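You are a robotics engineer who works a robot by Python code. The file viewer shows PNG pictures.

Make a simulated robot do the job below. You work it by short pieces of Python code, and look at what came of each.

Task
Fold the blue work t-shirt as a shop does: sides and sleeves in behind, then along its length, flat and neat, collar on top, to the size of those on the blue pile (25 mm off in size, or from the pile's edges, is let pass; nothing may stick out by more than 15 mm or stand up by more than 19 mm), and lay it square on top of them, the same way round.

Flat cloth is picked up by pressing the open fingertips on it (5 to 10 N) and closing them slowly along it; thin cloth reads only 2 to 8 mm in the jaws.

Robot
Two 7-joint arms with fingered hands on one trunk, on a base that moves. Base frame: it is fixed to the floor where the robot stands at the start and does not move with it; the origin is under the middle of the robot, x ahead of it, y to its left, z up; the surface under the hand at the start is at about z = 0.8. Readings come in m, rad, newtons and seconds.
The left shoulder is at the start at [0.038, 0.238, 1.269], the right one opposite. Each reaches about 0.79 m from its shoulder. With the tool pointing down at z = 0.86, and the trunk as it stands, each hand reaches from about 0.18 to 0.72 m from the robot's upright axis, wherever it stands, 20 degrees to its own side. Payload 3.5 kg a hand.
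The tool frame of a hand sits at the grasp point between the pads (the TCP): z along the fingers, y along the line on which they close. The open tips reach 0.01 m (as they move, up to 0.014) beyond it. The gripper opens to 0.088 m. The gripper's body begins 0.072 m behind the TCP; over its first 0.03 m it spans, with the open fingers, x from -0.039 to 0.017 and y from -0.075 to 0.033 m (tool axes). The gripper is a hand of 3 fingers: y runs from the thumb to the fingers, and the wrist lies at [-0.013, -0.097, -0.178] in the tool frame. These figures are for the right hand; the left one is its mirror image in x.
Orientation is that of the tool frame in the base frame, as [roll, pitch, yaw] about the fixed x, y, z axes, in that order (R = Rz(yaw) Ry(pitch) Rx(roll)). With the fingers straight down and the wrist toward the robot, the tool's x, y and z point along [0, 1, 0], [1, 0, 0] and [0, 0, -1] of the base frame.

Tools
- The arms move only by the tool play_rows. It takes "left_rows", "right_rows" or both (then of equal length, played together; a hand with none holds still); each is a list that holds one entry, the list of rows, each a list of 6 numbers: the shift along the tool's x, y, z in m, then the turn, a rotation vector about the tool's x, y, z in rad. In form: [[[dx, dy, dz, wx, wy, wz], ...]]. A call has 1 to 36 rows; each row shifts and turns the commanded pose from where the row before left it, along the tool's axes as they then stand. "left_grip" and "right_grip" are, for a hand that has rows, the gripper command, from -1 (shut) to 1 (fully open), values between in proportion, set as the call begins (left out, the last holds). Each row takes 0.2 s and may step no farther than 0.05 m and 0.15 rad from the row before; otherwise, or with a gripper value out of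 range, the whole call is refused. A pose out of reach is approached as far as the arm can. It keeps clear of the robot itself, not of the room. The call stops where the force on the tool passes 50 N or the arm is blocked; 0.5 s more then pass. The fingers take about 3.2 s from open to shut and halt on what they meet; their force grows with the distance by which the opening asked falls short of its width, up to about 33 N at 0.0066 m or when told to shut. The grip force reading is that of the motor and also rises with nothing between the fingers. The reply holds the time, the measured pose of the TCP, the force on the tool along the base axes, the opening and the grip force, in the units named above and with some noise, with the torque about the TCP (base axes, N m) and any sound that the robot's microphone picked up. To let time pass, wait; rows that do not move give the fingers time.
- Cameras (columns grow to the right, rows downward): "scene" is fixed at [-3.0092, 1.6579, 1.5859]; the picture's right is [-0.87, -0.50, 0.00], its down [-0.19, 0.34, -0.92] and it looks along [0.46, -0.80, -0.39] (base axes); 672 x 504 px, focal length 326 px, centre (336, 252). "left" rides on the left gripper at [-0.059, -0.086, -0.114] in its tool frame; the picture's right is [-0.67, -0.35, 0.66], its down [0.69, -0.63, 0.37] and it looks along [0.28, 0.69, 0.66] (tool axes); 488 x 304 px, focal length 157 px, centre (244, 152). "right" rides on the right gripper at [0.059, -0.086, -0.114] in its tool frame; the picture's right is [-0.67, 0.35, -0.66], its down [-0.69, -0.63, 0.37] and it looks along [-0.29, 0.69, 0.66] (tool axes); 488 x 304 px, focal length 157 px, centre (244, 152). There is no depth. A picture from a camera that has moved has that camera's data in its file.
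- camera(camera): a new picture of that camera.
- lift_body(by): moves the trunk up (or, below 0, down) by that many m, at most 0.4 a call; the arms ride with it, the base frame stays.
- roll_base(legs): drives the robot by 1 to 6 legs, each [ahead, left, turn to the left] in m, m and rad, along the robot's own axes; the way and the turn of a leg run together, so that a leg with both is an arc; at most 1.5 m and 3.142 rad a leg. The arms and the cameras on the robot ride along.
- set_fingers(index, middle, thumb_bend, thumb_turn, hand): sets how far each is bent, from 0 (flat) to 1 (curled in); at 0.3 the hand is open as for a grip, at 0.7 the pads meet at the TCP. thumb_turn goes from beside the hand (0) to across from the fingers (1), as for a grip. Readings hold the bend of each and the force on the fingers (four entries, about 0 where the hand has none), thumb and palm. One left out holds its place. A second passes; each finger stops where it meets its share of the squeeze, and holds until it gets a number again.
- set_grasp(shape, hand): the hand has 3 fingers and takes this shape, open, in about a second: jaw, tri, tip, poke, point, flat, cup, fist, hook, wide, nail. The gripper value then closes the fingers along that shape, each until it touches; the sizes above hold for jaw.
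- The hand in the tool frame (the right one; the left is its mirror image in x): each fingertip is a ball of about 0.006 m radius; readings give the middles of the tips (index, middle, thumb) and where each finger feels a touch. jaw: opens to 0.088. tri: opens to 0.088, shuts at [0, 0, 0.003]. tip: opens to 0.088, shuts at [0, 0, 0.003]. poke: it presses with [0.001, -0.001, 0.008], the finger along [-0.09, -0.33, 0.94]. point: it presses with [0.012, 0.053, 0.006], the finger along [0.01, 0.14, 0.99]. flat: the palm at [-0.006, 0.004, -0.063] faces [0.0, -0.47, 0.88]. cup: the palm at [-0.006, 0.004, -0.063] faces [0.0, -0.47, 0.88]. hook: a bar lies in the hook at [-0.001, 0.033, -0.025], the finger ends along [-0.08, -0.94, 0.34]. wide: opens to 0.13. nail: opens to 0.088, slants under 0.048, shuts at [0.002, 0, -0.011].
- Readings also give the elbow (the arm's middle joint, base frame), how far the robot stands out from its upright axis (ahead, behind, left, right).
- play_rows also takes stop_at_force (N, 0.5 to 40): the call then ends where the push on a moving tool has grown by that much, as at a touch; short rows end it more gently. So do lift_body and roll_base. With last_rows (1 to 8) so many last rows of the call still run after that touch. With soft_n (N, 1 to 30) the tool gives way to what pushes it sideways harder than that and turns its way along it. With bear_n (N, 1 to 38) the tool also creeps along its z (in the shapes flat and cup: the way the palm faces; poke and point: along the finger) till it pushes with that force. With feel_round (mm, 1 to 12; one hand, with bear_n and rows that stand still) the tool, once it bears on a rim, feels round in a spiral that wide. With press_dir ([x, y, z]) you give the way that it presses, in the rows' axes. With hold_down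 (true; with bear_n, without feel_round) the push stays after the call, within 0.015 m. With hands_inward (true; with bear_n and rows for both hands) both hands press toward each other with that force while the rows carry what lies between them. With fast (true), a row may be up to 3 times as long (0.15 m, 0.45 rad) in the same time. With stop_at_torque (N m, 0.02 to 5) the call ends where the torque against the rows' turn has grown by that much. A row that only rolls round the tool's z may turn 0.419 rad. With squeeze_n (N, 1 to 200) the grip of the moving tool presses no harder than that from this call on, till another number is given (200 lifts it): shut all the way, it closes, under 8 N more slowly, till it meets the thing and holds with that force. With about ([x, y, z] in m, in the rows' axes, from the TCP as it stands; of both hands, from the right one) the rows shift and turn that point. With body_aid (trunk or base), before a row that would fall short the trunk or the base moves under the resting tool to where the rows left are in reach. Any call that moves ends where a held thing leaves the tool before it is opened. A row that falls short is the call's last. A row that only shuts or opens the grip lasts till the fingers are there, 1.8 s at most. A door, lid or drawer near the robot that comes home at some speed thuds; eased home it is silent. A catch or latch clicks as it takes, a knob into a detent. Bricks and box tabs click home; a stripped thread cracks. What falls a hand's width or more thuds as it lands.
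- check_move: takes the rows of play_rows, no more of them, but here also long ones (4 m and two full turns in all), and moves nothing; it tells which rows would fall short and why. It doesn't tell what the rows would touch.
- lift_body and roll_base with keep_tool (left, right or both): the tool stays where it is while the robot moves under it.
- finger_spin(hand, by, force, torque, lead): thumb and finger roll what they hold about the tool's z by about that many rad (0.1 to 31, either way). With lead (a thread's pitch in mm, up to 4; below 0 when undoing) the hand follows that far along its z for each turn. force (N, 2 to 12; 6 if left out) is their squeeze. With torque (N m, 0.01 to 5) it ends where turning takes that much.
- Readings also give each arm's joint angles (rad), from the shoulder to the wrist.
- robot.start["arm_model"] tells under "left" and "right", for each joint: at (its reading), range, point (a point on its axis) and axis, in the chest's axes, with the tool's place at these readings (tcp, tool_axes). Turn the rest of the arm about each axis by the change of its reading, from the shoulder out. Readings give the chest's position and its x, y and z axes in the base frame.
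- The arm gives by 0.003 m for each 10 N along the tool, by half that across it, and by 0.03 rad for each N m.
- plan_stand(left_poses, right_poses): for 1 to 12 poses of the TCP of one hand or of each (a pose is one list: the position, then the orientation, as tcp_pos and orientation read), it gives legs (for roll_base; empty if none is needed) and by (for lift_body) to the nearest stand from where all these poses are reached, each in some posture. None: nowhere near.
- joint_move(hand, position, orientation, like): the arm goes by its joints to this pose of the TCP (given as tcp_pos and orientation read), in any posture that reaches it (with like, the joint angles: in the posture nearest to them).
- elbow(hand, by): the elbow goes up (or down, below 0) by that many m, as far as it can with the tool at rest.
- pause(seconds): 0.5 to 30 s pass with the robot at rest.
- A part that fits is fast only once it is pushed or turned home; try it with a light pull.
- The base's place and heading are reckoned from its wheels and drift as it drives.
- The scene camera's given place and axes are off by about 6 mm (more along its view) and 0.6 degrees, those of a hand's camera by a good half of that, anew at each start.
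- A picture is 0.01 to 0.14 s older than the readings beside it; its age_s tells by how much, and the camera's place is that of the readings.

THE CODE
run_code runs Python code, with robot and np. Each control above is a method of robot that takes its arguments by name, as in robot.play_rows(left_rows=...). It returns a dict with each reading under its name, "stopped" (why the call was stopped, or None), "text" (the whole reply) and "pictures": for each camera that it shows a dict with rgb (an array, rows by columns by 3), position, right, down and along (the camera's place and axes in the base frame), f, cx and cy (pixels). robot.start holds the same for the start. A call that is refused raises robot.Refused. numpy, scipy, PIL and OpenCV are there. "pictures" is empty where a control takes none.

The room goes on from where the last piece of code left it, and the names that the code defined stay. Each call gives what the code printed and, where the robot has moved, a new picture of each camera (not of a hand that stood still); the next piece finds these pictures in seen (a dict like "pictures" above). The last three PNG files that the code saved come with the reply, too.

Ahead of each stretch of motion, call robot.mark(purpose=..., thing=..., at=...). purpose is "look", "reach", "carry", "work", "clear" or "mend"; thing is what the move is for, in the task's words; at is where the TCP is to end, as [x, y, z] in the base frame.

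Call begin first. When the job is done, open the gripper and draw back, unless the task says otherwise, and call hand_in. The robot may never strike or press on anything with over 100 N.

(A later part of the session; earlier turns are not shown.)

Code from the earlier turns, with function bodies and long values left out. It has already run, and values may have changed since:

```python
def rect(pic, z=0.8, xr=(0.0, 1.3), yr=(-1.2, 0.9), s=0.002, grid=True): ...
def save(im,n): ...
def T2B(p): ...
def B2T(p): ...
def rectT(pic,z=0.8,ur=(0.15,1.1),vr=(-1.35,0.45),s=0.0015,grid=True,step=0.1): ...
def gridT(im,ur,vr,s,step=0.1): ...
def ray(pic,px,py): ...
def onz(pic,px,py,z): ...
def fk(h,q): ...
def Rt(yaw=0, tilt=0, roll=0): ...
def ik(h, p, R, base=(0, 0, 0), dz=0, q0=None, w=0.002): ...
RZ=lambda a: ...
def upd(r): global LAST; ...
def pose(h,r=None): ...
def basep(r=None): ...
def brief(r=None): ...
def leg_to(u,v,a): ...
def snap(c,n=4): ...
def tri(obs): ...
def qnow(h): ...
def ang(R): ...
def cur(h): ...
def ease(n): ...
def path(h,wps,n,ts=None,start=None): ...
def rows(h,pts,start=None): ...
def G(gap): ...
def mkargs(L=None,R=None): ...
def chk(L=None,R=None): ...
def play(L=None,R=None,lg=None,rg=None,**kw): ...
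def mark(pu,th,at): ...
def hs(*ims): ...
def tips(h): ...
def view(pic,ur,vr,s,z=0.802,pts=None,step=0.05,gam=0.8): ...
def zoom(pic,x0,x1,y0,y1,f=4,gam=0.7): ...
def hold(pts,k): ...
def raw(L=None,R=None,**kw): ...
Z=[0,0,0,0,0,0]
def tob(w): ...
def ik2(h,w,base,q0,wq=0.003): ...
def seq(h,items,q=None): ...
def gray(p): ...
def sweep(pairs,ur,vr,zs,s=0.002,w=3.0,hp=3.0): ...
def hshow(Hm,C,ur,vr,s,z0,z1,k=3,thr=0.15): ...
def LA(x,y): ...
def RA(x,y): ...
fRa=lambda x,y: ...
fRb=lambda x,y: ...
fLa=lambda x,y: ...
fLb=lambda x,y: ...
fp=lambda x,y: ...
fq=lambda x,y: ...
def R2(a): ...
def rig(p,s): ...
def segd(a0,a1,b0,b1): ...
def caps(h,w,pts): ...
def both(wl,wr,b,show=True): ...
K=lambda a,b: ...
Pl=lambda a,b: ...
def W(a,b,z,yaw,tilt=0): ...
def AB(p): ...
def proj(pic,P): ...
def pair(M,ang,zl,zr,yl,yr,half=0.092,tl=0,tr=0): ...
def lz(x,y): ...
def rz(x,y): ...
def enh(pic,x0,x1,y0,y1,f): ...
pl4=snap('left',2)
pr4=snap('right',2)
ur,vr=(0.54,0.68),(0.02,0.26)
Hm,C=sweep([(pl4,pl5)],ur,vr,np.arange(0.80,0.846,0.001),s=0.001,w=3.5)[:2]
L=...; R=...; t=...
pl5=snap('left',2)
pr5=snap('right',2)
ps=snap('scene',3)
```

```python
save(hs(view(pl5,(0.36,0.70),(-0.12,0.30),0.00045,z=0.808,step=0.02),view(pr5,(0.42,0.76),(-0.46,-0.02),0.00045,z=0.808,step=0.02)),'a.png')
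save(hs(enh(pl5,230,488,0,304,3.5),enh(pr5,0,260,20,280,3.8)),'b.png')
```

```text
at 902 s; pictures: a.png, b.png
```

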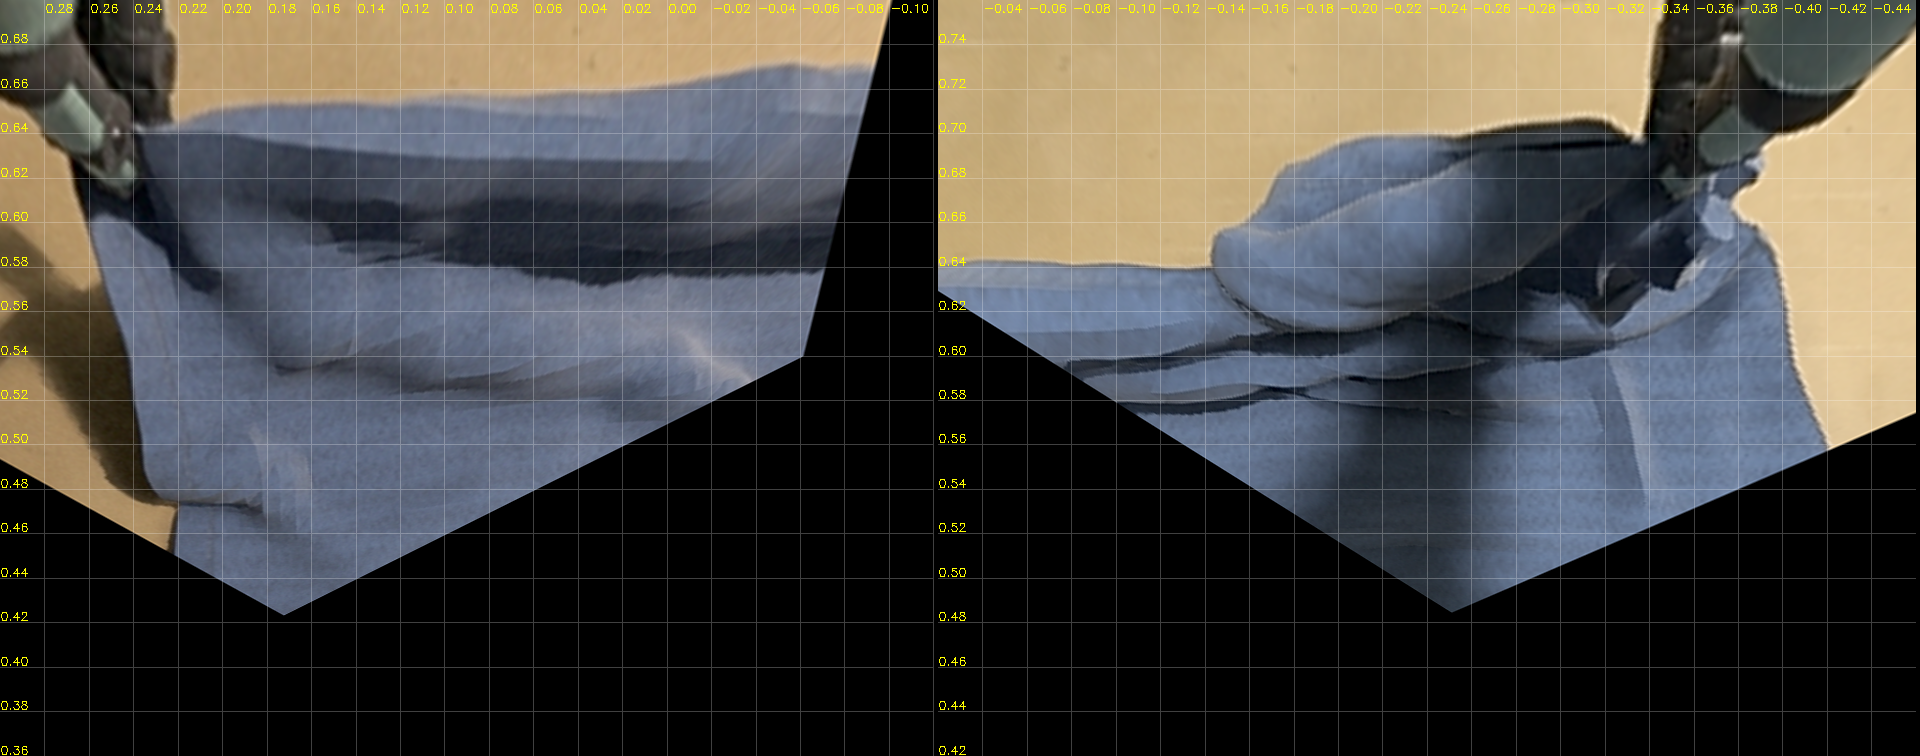

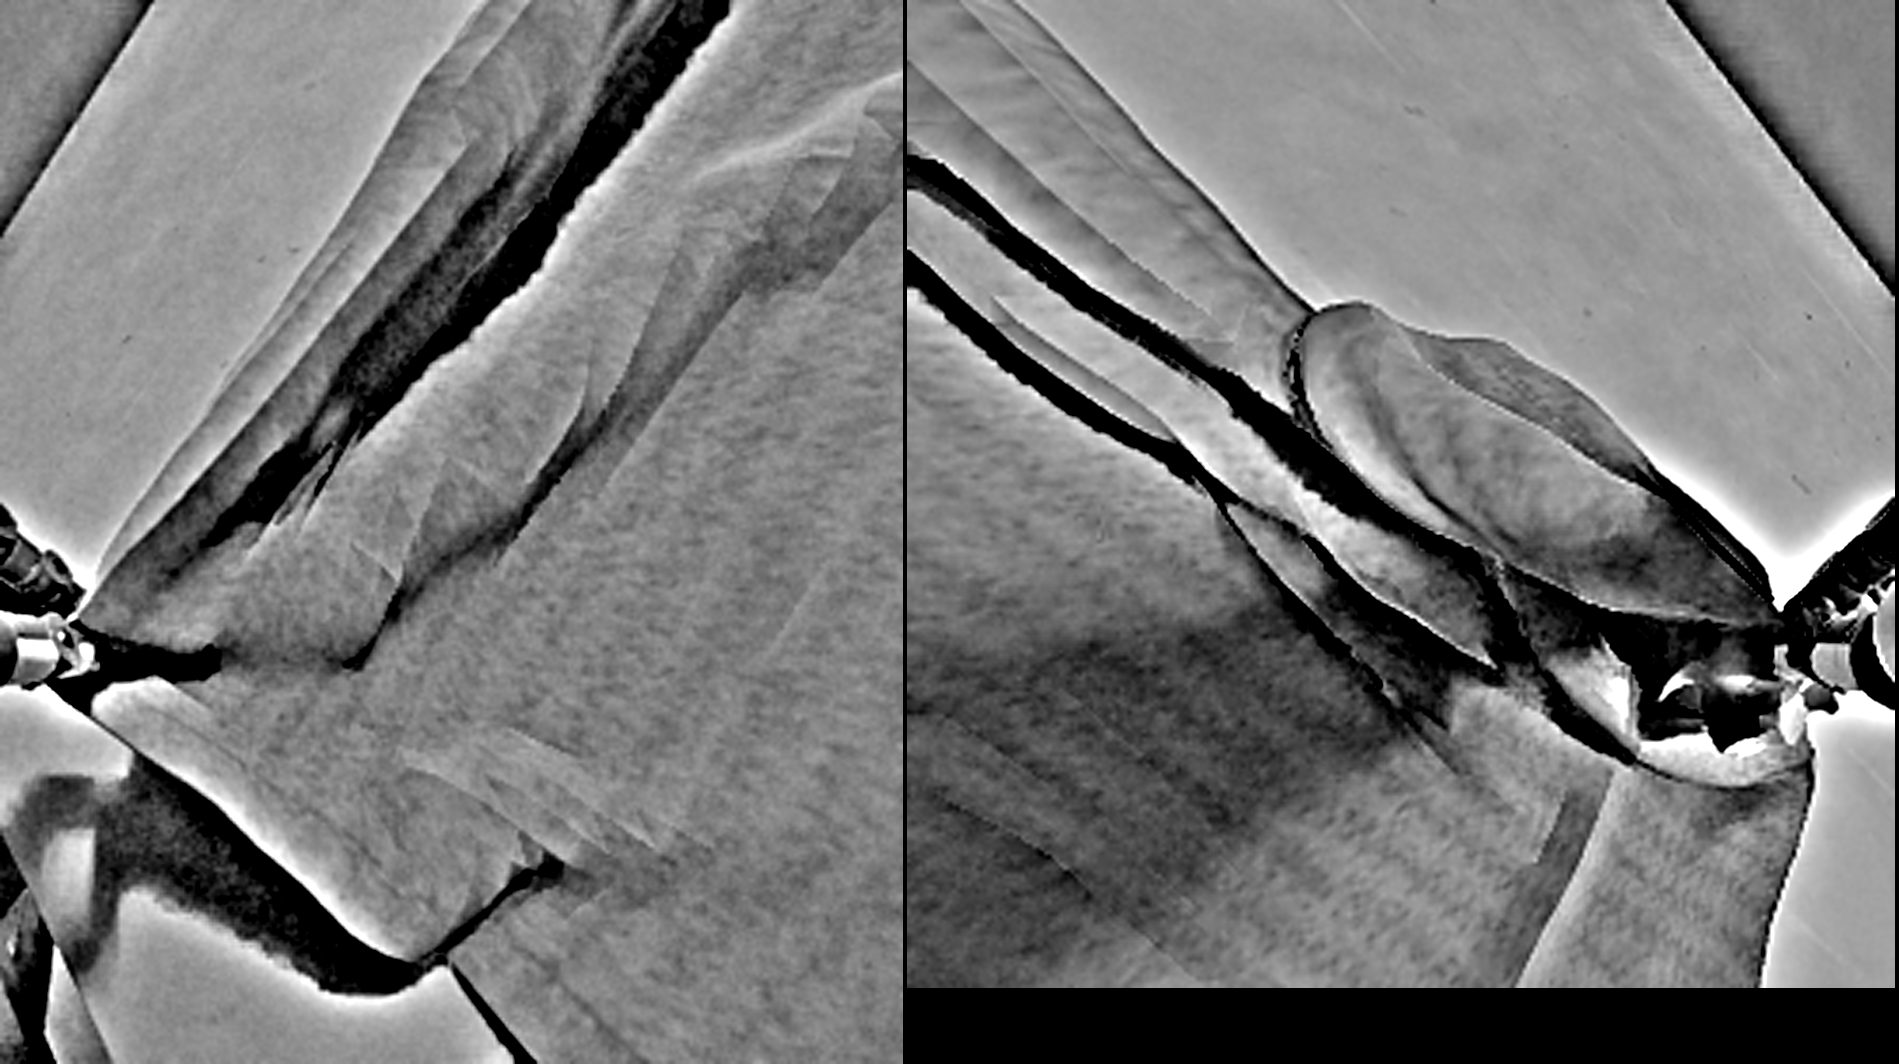

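```python
L=path('left',[[0.60,0.214,0.865,-0.15,0,0],[0.628,0.216,0.838,-0.1,0,0]],7)
R=path('right',[[0.66,-0.298,0.935,0.1,0.05,0],[0.695,-0.292,0.948,0.1,0.12,0]],7)
t=chk(L,R)
if 'short' not in t: play(L,R)
pl5=snap('left',2); pr5=snap('right',2); ps=snap('scene',3)
save(hs(zoom(pl5,0,488,0,304,2,0.8),zoom(pr5,0,488,0,304,2,0.8)),'a.png')
save(zoom(ps,40,140,160,225,12,0.8),'b.png')
```

```text
left_rows max step 0.017 0.019
right_rows max step 0.015 0.025
every row is in reach
left fingertips at the last pose, as now bent (base frame): [[0.513, 0.419, 0.835], [0.51, 0.432, 0.835], [0.501, 0.423, 0.835]]
right fingertips at the last pose, as now bent (base frame): [[0.757, -0.024, 0.945], [0.76, -0.034, 0.943], [0.748, -0.031, 0.944]]
t 903.7 stopped None base [ 0.006 -0.045  0.004] chest z 1.1799
left [0.6285 0.2154 0.8376] roll,tilt,yaw [-0.002  0.002 -0.105] F [-3.3 -1.9  0.4] gap 0.0 gf 13.9 ff [0.0, 0.0, 0.0, 0.0, 0.0, 0.1] elb [0.296 0.375 1.114] q [1.148, 0.946, -1.292, 1.34, 1.161, -0.84, 1.028]
right [ 0.695  -0.2918  0.9477] roll,tilt,yaw [-0.005  0.116  0.104] F [-0.1  0.5  1.4] gap 0.0 gf 13.9 ff [0.0, 0.0, 0.0, 0.0, 0.0, 0.0] elb [ 0.309 -0.38   1.033] q [0.955, 0.513, -0.216, 1.206, 0.909, -1.419, 0.599]
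at 904 s; pictures: scene, right, left, a.png, b.png
```

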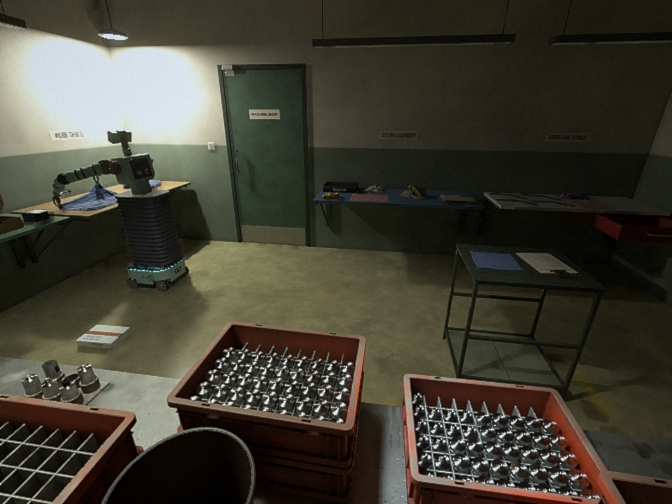

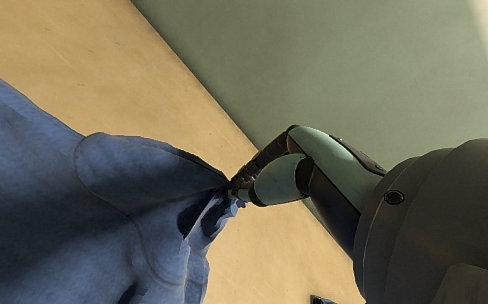

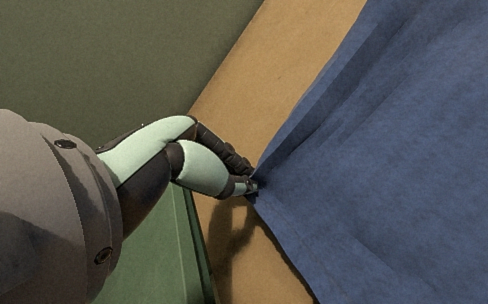

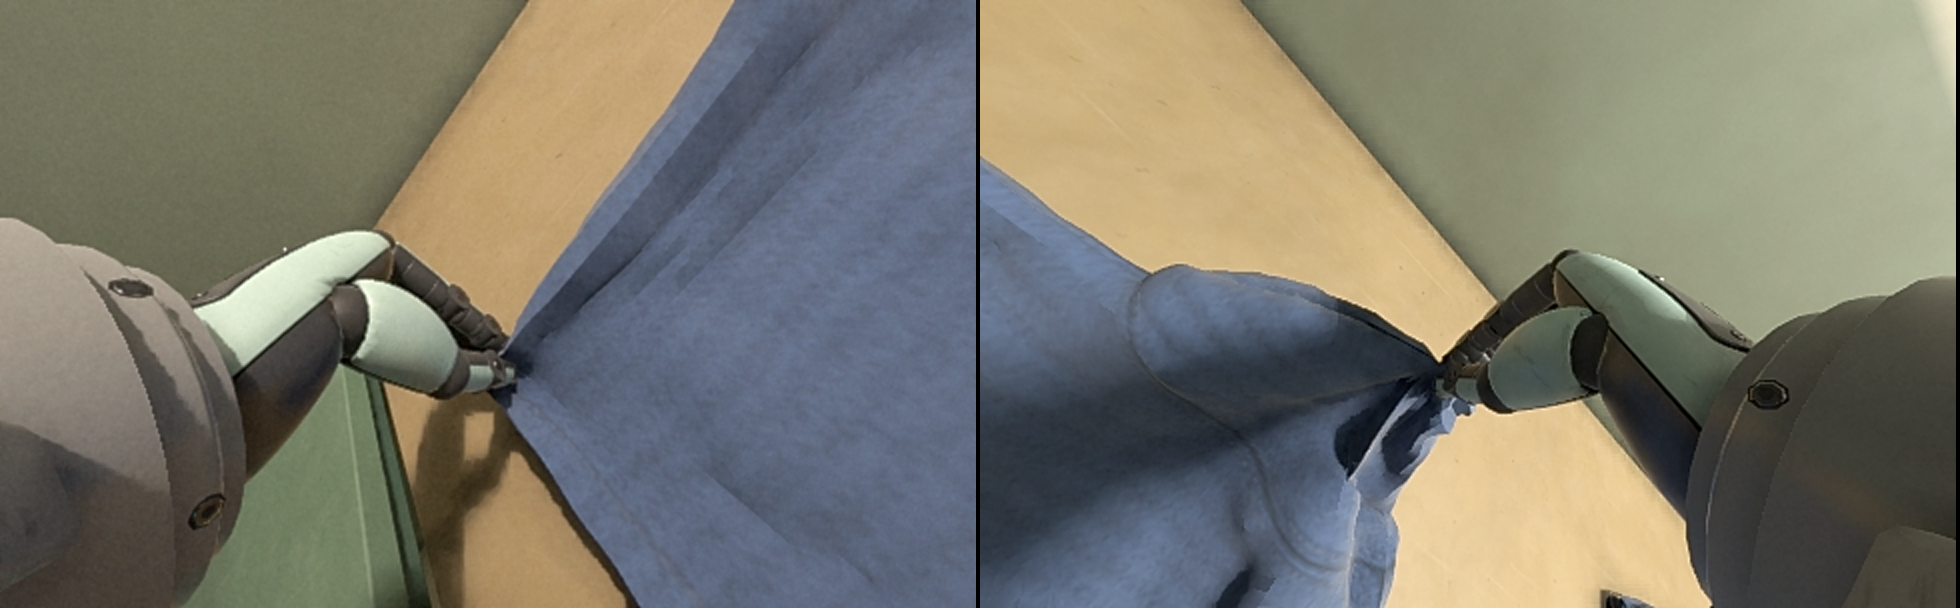

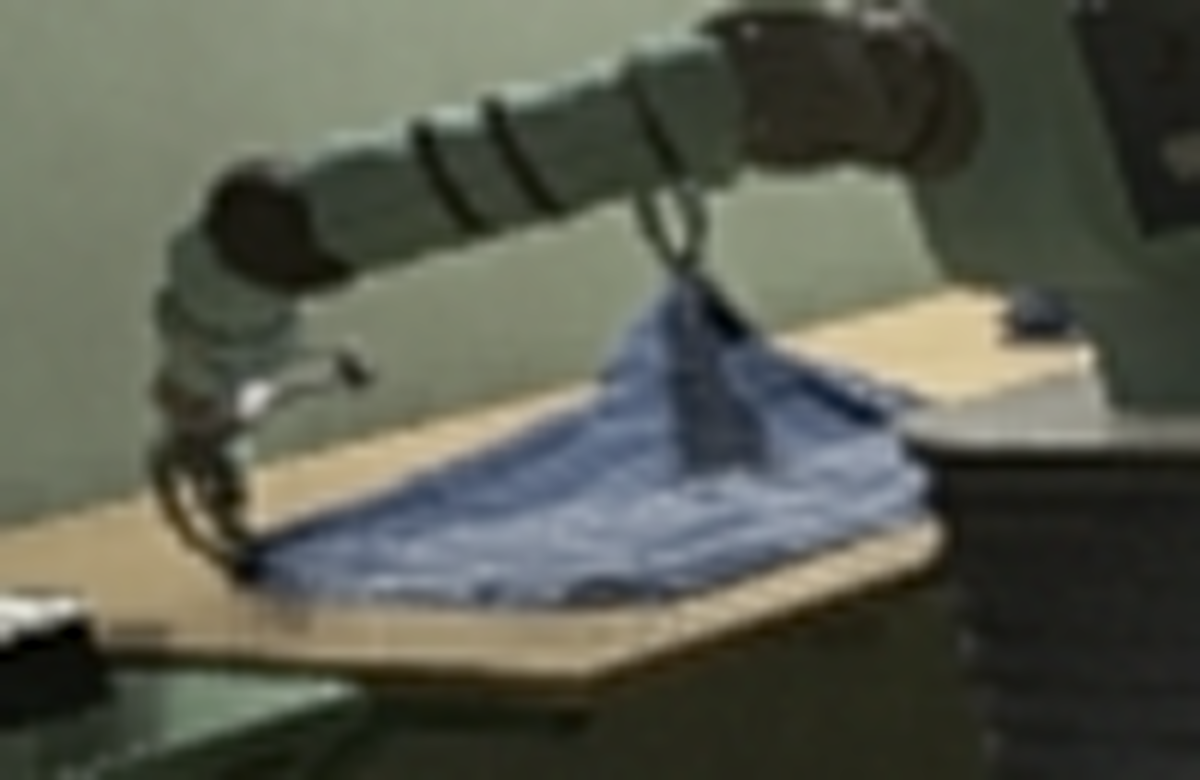

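```python
mark('work','far side of the blue work t-shirt',[0.47,-0.29,0.91])
L=path('left',[[0.603,0.218,0.858,-0.1,0.12,0],[0.565,0.219,0.866,-0.1,0.3,0],[0.528,0.219,0.856,-0.1,0.35,0]],14)
R=path('right',[[0.635,-0.292,0.962,0.1,0.12,0],[0.555,-0.292,0.958,0.1,0.15,0],[0.475,-0.292,0.918,0.1,0.15,0]],14)
t=chk(L,R)
if 'short' not in t: play(L,R)
pl5=snap('left',2); pr5=snap('right',2); ps=snap('scene',3)
save(hs(zoom(pl5,0,488,0,304,2,0.8),zoom(pr5,0,488,0,304,2,0.8)),'a.png')
save(hs(view(pl5,(0.22,0.85),(-0.55,0.32),0.001,z=0.808),view(pr5,(0.22,0.85),(-0.55,0.32),0.001,z=0.808)),'b.png')
save(zoom(ps,40,140,160,225,12,0.8),'c.png')
```

```text
left_rows max step 0.01 0.052
right_rows max step 0.022 0.011
every row is in reach
left fingertips at the last pose, as now bent (base frame): [[0.419, 0.387, 0.854], [0.416, 0.4, 0.854], [0.408, 0.391, 0.85]]
right fingertips at the last pose, as now bent (base frame): [[0.551, -0.101, 0.915], [0.554, -0.111, 0.914], [0.542, -0.108, 0.913]]
t 907.4 stopped None base [ 0.006 -0.045  0.004] chest z 1.18
left [0.5278 0.2185 0.856 ] roll,tilt,yaw [-0.     0.346 -0.092] F [ 0.6 -0.1 -0.5] gap 0.0 gf 13.5 ff [0.1, 0.1, 0.1, 0.0, 0.0, 0.0] elb [0.195 0.448 1.087] q [0.709, 1.19, -1.054, 1.974, 0.326, -0.942, 1.674]
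right [ 0.4756 -0.291   0.9172] roll,tilt,yaw [0.002 0.151 0.1  ] F [ 2.2 -1.   2.2] gap 0.0 gf 13.7 ff [0.0, 0.1, 0.0, 0.0, 0.0, 0.1] elb [ 0.141 -0.448  0.938] q [0.293, 0.611, -0.133, 2.21, 0.942, -1.744, 0.981]
at 908 s; pictures: scene, right, left, a.png, b.png, c.png
```

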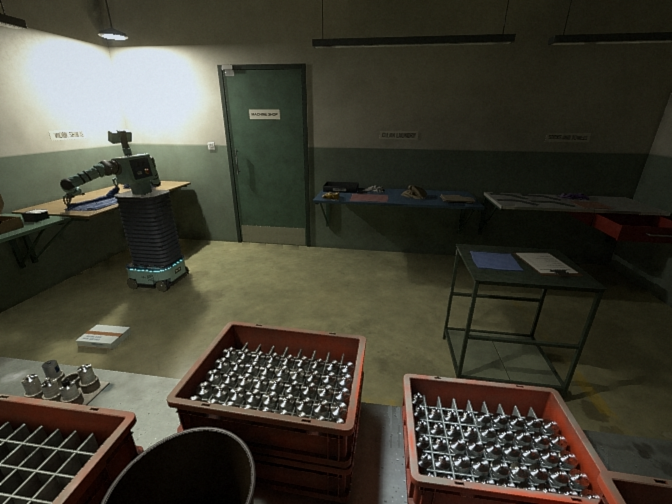

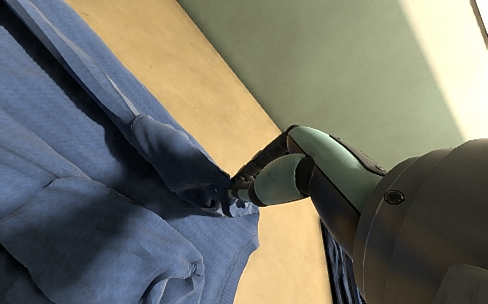

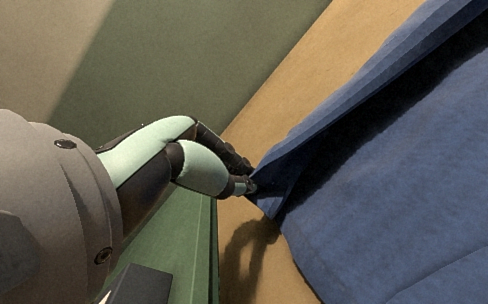

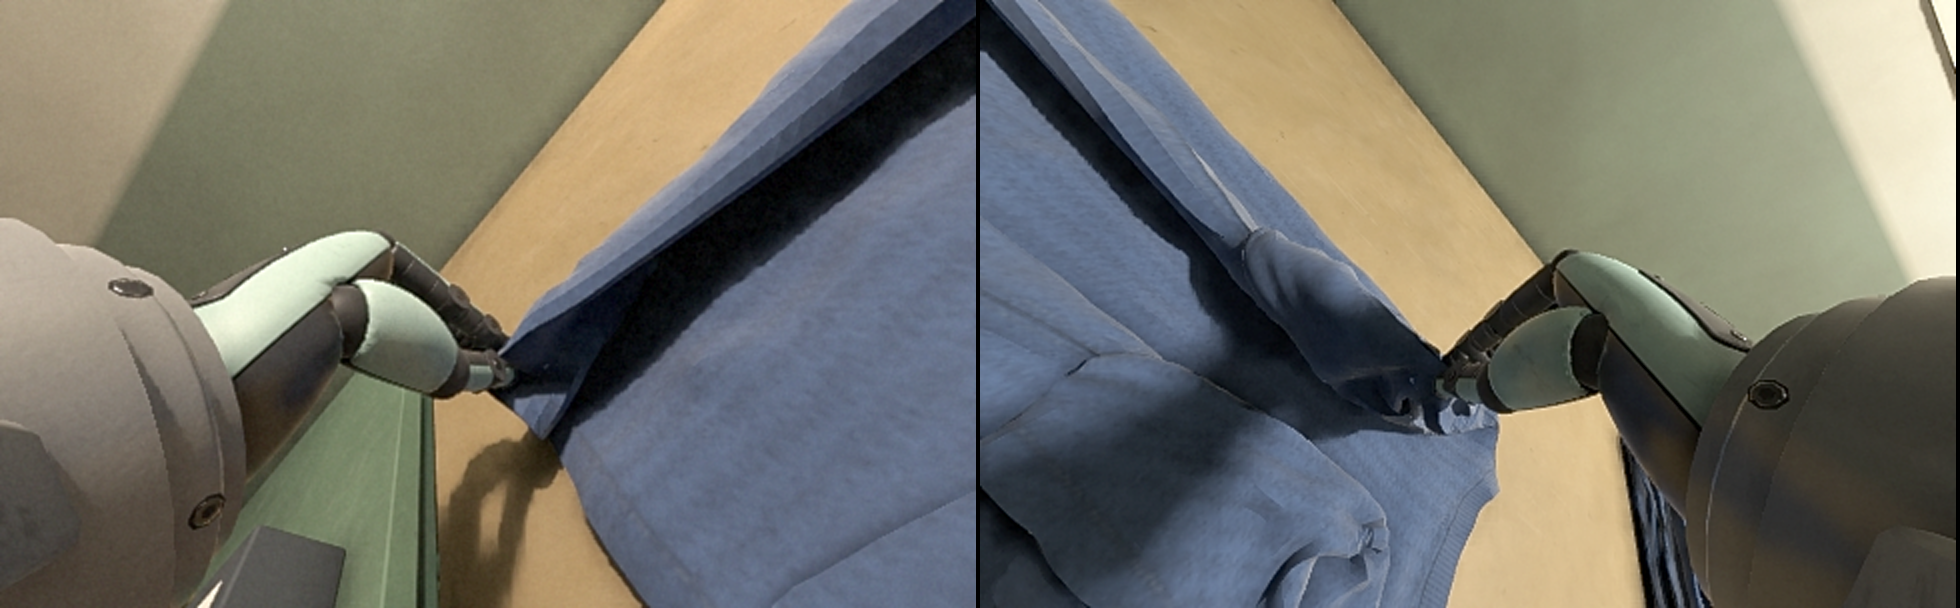

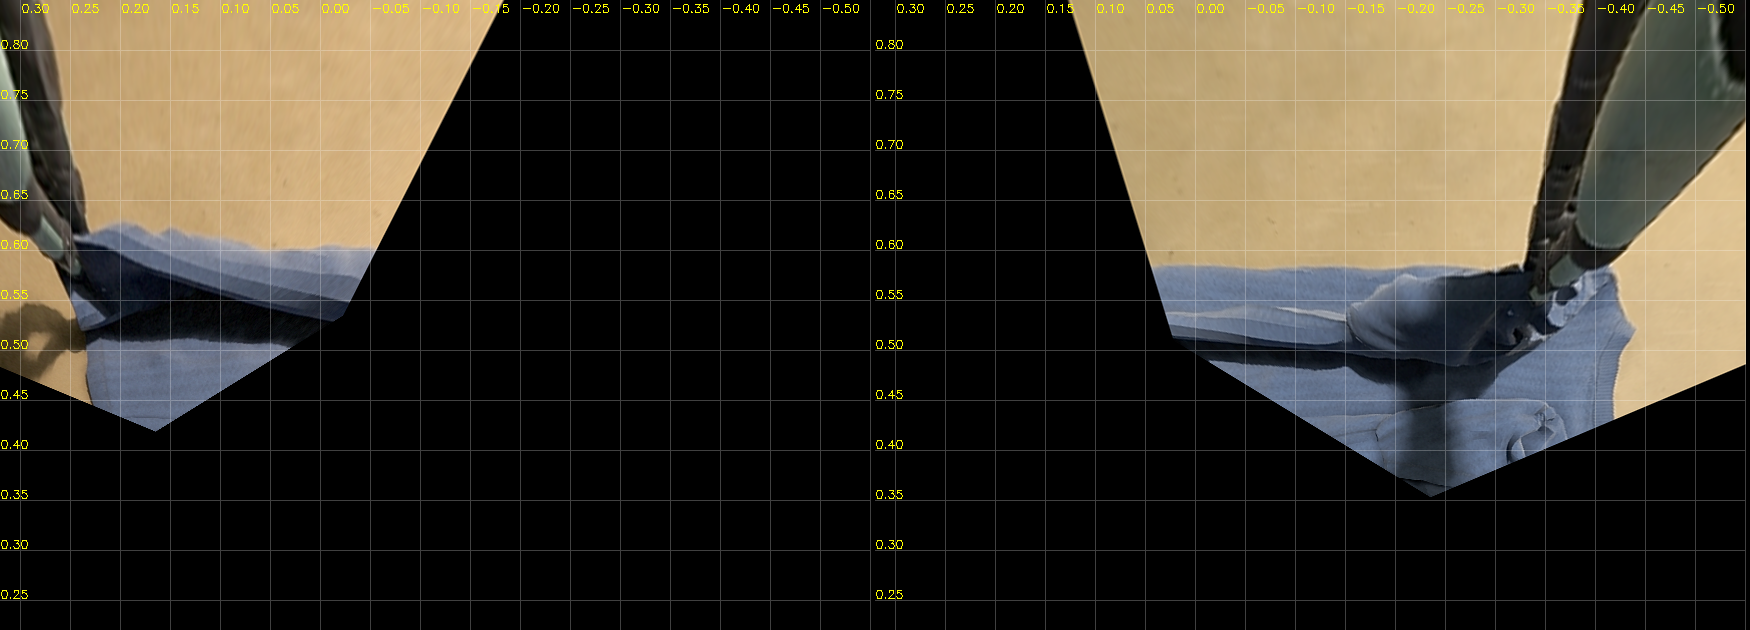

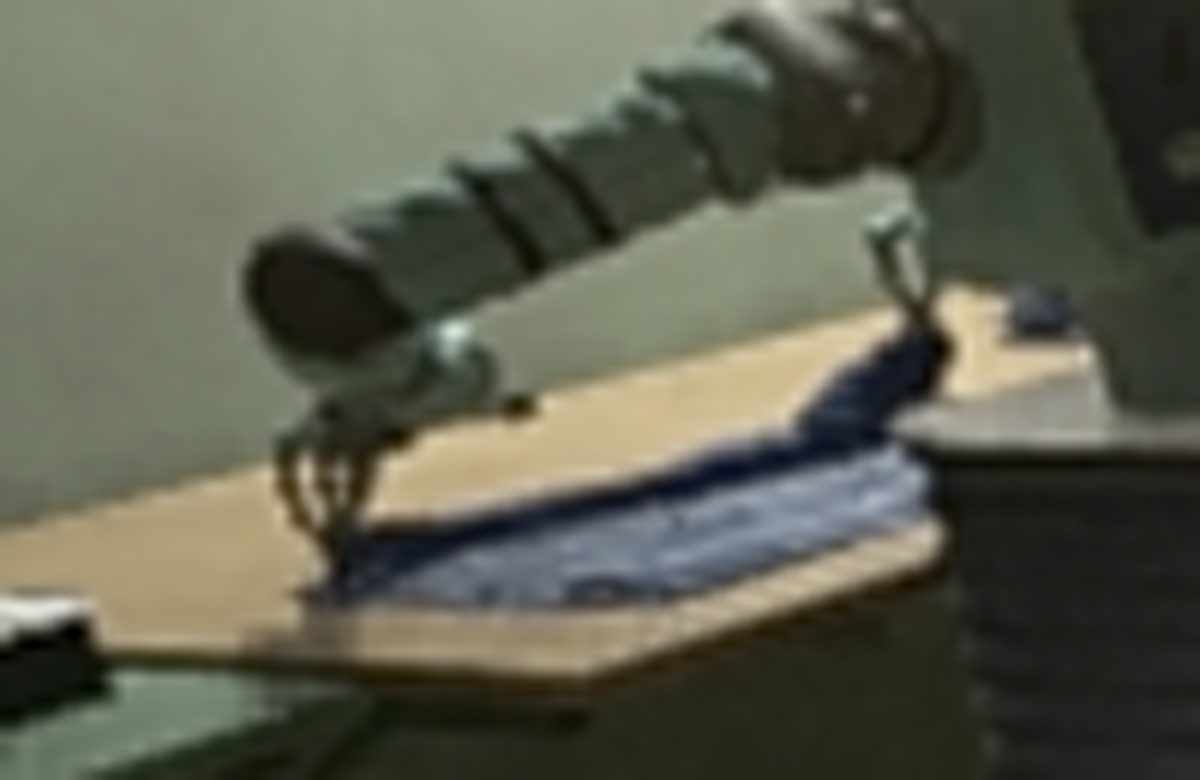

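```python
L=path('left',[[0.502,0.219,0.832,-0.35,0.2,0]],7)
R=path('right',[[0.445,-0.292,0.885,0.2,0.1,0],[0.425,-0.292,0.852,0.35,0.05,0]],7)
t=chk(L,R)
if 'short' not in t: play(L,R)
pl6=snap('left',2); pr6=snap('right',2); ps=snap('scene',3)
save(hs(zoom(pl6,0,488,0,304,2,0.8),zoom(pr6,0,488,0,304,2,0.8)),'a.png')
save(hs(view(pl6,(0.24,0.66),(-0.15,0.30),0.0005,z=0.810,step=0.02),view(pr6,(0.24,0.66),(-0.48,0.0),0.0005,z=0.810,step=0.02)),'b.png')
```

```text
left_rows max step 0.007 0.058
right_rows max step 0.016 0.055
every row is in reach
left fingertips at the last pose, as now bent (base frame): [[0.393, 0.378, 0.829], [0.394, 0.391, 0.829], [0.383, 0.385, 0.827]]
right fingertips at the last pose, as now bent (base frame): [[0.503, -0.119, 0.849], [0.508, -0.128, 0.848], [0.496, -0.128, 0.849]]
t 909.8 stopped None base [ 0.006 -0.045  0.004] chest z 1.18
left [0.5024 0.2196 0.8323] roll,tilt,yaw [ 0.     0.199 -0.349] F [-1.7  0.4  0.8] gap 0.0 gf 13.6 ff [0.0, 0.0, 0.0, 0.1, 0.0, 0.0] elb [0.201 0.455 1.122] q [0.838, 1.285, -1.244, 1.923, 0.494, -0.606, 1.33]
right [ 0.4245 -0.2921  0.852 ] roll,tilt,yaw [0.    0.056 0.344] F [2.  0.8 3.5] gap 0.0 gf 14.0 ff [0.0, 0.0, 0.0, 0.0, 0.0, 0.0] elb [ 0.085 -0.473  0.942] q [0.108, 0.693, -0.166, 2.196, 1.018, -1.492, 0.658]
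at 910 s; pictures: scene, right, left, a.png, b.png
```

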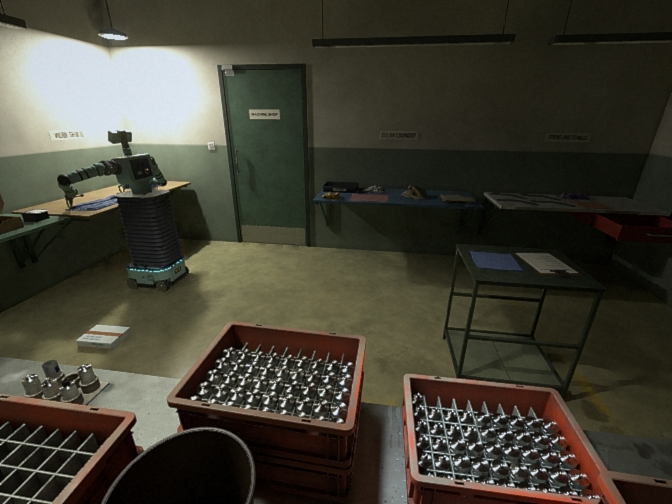

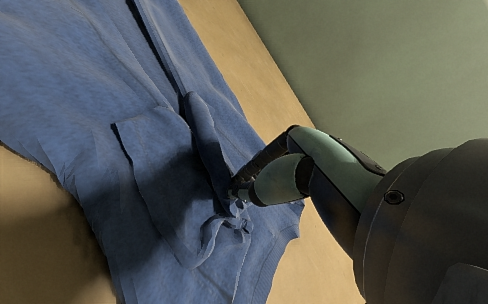

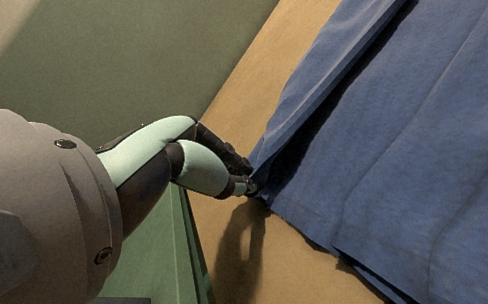

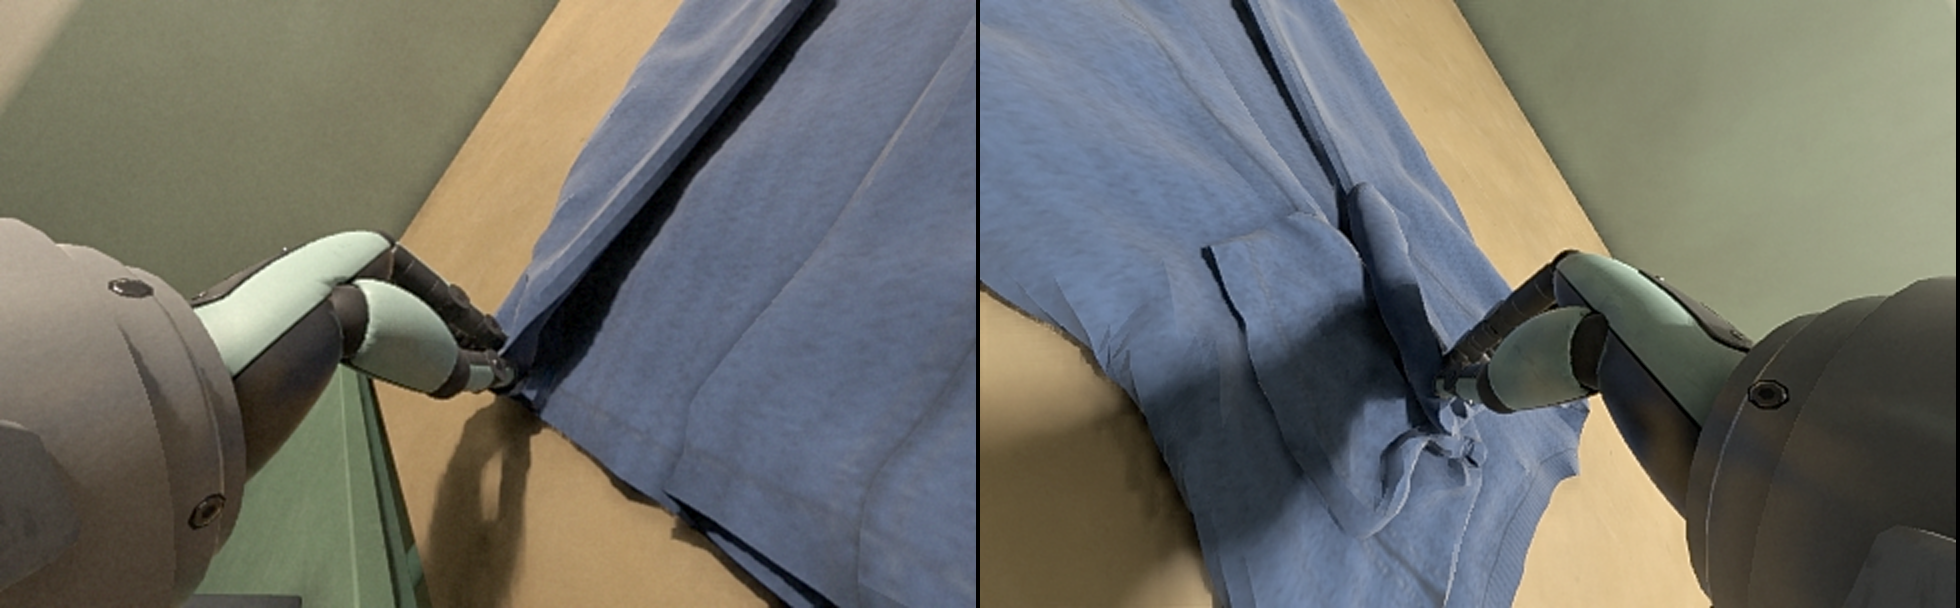

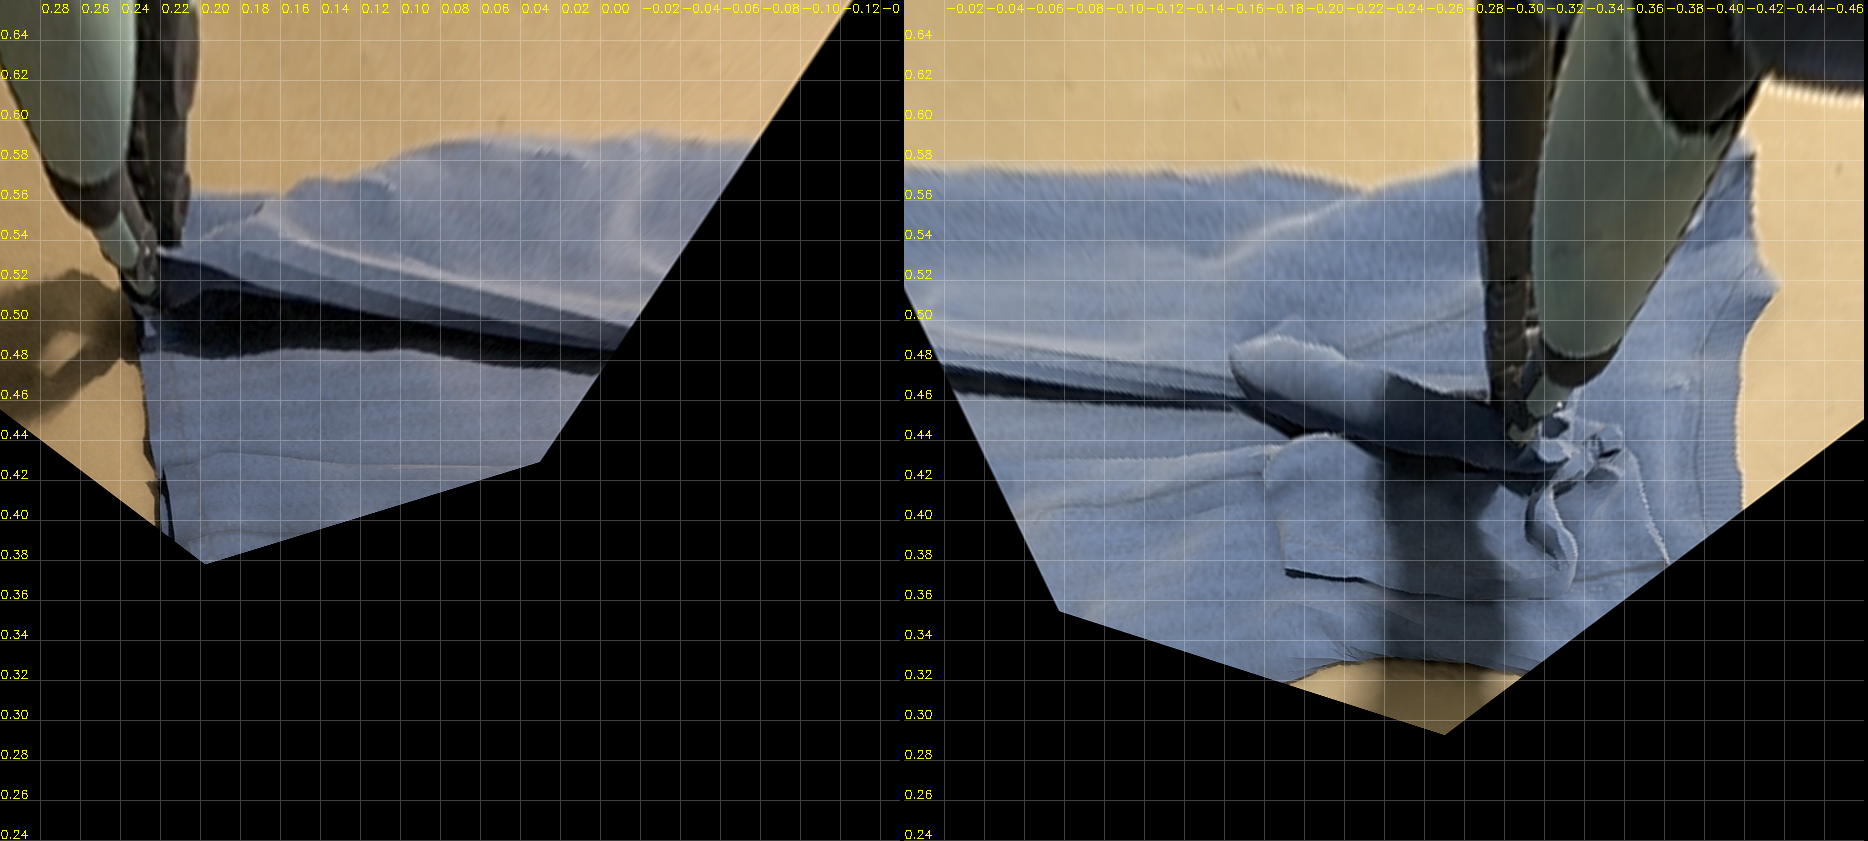

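```python
L=path('left',[[0.502,0.219,0.824,-0.3,0.1,0]],5)
R=path('right',[[0.445,-0.292,0.850,0.3,0.03,0],[0.472,-0.292,0.836,0.25,0.0,0]],5)
play(L,R)
mark('clear','blue work t-shirt',[0.45,0.15,0.98])
raw([Z]*3,[Z]*3,left_grip=G(0.018),right_grip=G(0.022))
L=path('left',[[0.478,0.217,0.821,-0.25,0.05,0],[0.457,0.215,0.824,-0.25,0,0],[0.445,0.21,0.88,-0.3,0,0],[0.43,0.15,1.0,-0.5,0,0]],16)
R=path('right',[[0.495,-0.292,0.834,0.25,0,0],[0.51,-0.292,0.842,0.25,0,0],[0.50,-0.295,0.89,0.3,0,0],[0.43,-0.30,1.0,0.5,0,0]],16)
t=chk(L,R)
if 'short' not in t: play(L,R)
pl6=snap('left',2); pr6=snap('right',2); ps=snap('scene',3)
save(hs(zoom(pl6,0,488,0,304,2,0.8),zoom(pr6,0,488,0,304,2,0.8)),'a.png')
save(view(pl6,(0.24,0.66),(-0.48,0.30),0.0005,z=0.812,step=0.02),'b.png')
save(view(pr6,(0.24,0.66),(-0.48,0.30),0.0005,z=0.812,step=0.02),'c.png')
```

```text
t 911.4 stopped None base [ 0.006 -0.045  0.004] chest z 1.179
left [0.5018 0.219  0.8243] roll,tilt,yaw [ 0.004  0.107 -0.311] F [-1.7 -1.  -0.2] gap 0.0 gf 14.0 ff [0.0, 0.0, 0.0, 0.1, 0.1, 0.0] elb [0.216 0.447 1.126] q [0.923, 1.262, -1.314, 1.904, 0.66, -0.695, 1.299]
right [ 0.4717 -0.2916  0.8362] roll,tilt,yaw [ 0.003 -0.006  0.257] F [ 1.2 -0.6  2.1] gap 0.0 gf 14.0 ff [0.1, 0.0, 0.1, 0.0, 0.0, 0.0] elb [ 0.132 -0.451  0.936] q [0.267, 0.625, -0.211, 2.002, 0.991, -1.562, 0.721]
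t 913.3 stopped None base [ 0.006 -0.045  0.004] chest z 1.179
left [0.5017 0.219  0.8241] roll,tilt,yaw [ 0.004  0.107 -0.313] F [-1.8 -0.8 -0.3] gap 0.0142 gf 2.5 ff [0.1, 0.1, 0.0, 0.1, 0.0, 0.1] elb [0.216 0.447 1.126] q [0.923, 1.262, -1.314, 1.902, 0.66, -0.693, 1.299]
right [ 0.4717 -0.2916  0.8362] roll,tilt,yaw [ 0.002 -0.004  0.257] F [ 1.2 -0.7  1.9] gap 0.0235 gf 0.2 ff [0.0, 0.0, 0.0, 0.1, 0.1, 0.0] elb [ 0.132 -0.451  0.935] q [0.267, 0.625, -0.211, 2.002, 0.991, -1.562, 0.721]
left_rows max step 0.025 0.04
right_rows max step 0.019 0.026
every row is in reach
left fingertips at the last pose, as now bent (base frame): [[0.362, 0.286, 0.997], [0.363, 0.301, 0.997], [0.34, 0.294, 0.998]]
right fingertips at the last pose, as now bent (base frame): [[0.516, -0.112, 0.997], [0.527, -0.121, 0.997], [0.497, -0.141, 0.998]]
t 917.9 stopped None base [ 0.006 -0.045  0.004] chest z 1.1794
left [0.4312 0.1493 1.0007] roll,tilt,yaw [ 0.002 -0.004 -0.489] F [-1.4  0.8 -1.3] gap 0.0171 gf 0.1 ff [0.0, 0.1, 0.0, 0.0, 0.1, 0.1] elb [0.212 0.452 1.234] q [1.372, 1.471, -1.285, 2.337, 1.4, -1.07, 1.176]
right [ 0.4307 -0.2995  0.9999] roll,tilt,yaw [-0.004  0.     0.492] F [0.7 1.1 1.6] gap 0.0235 gf 0.1 ff [0.1, 0.0, 0.1, 0.0, 0.0, 0.0] elb [ 0.17  -0.52   1.024] q [0.44, 0.96, -0.026, 2.272, 1.682, -1.894, 0.906]
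at 918 s; pictures: scene, right, left, a.png, b.png, c.png
```

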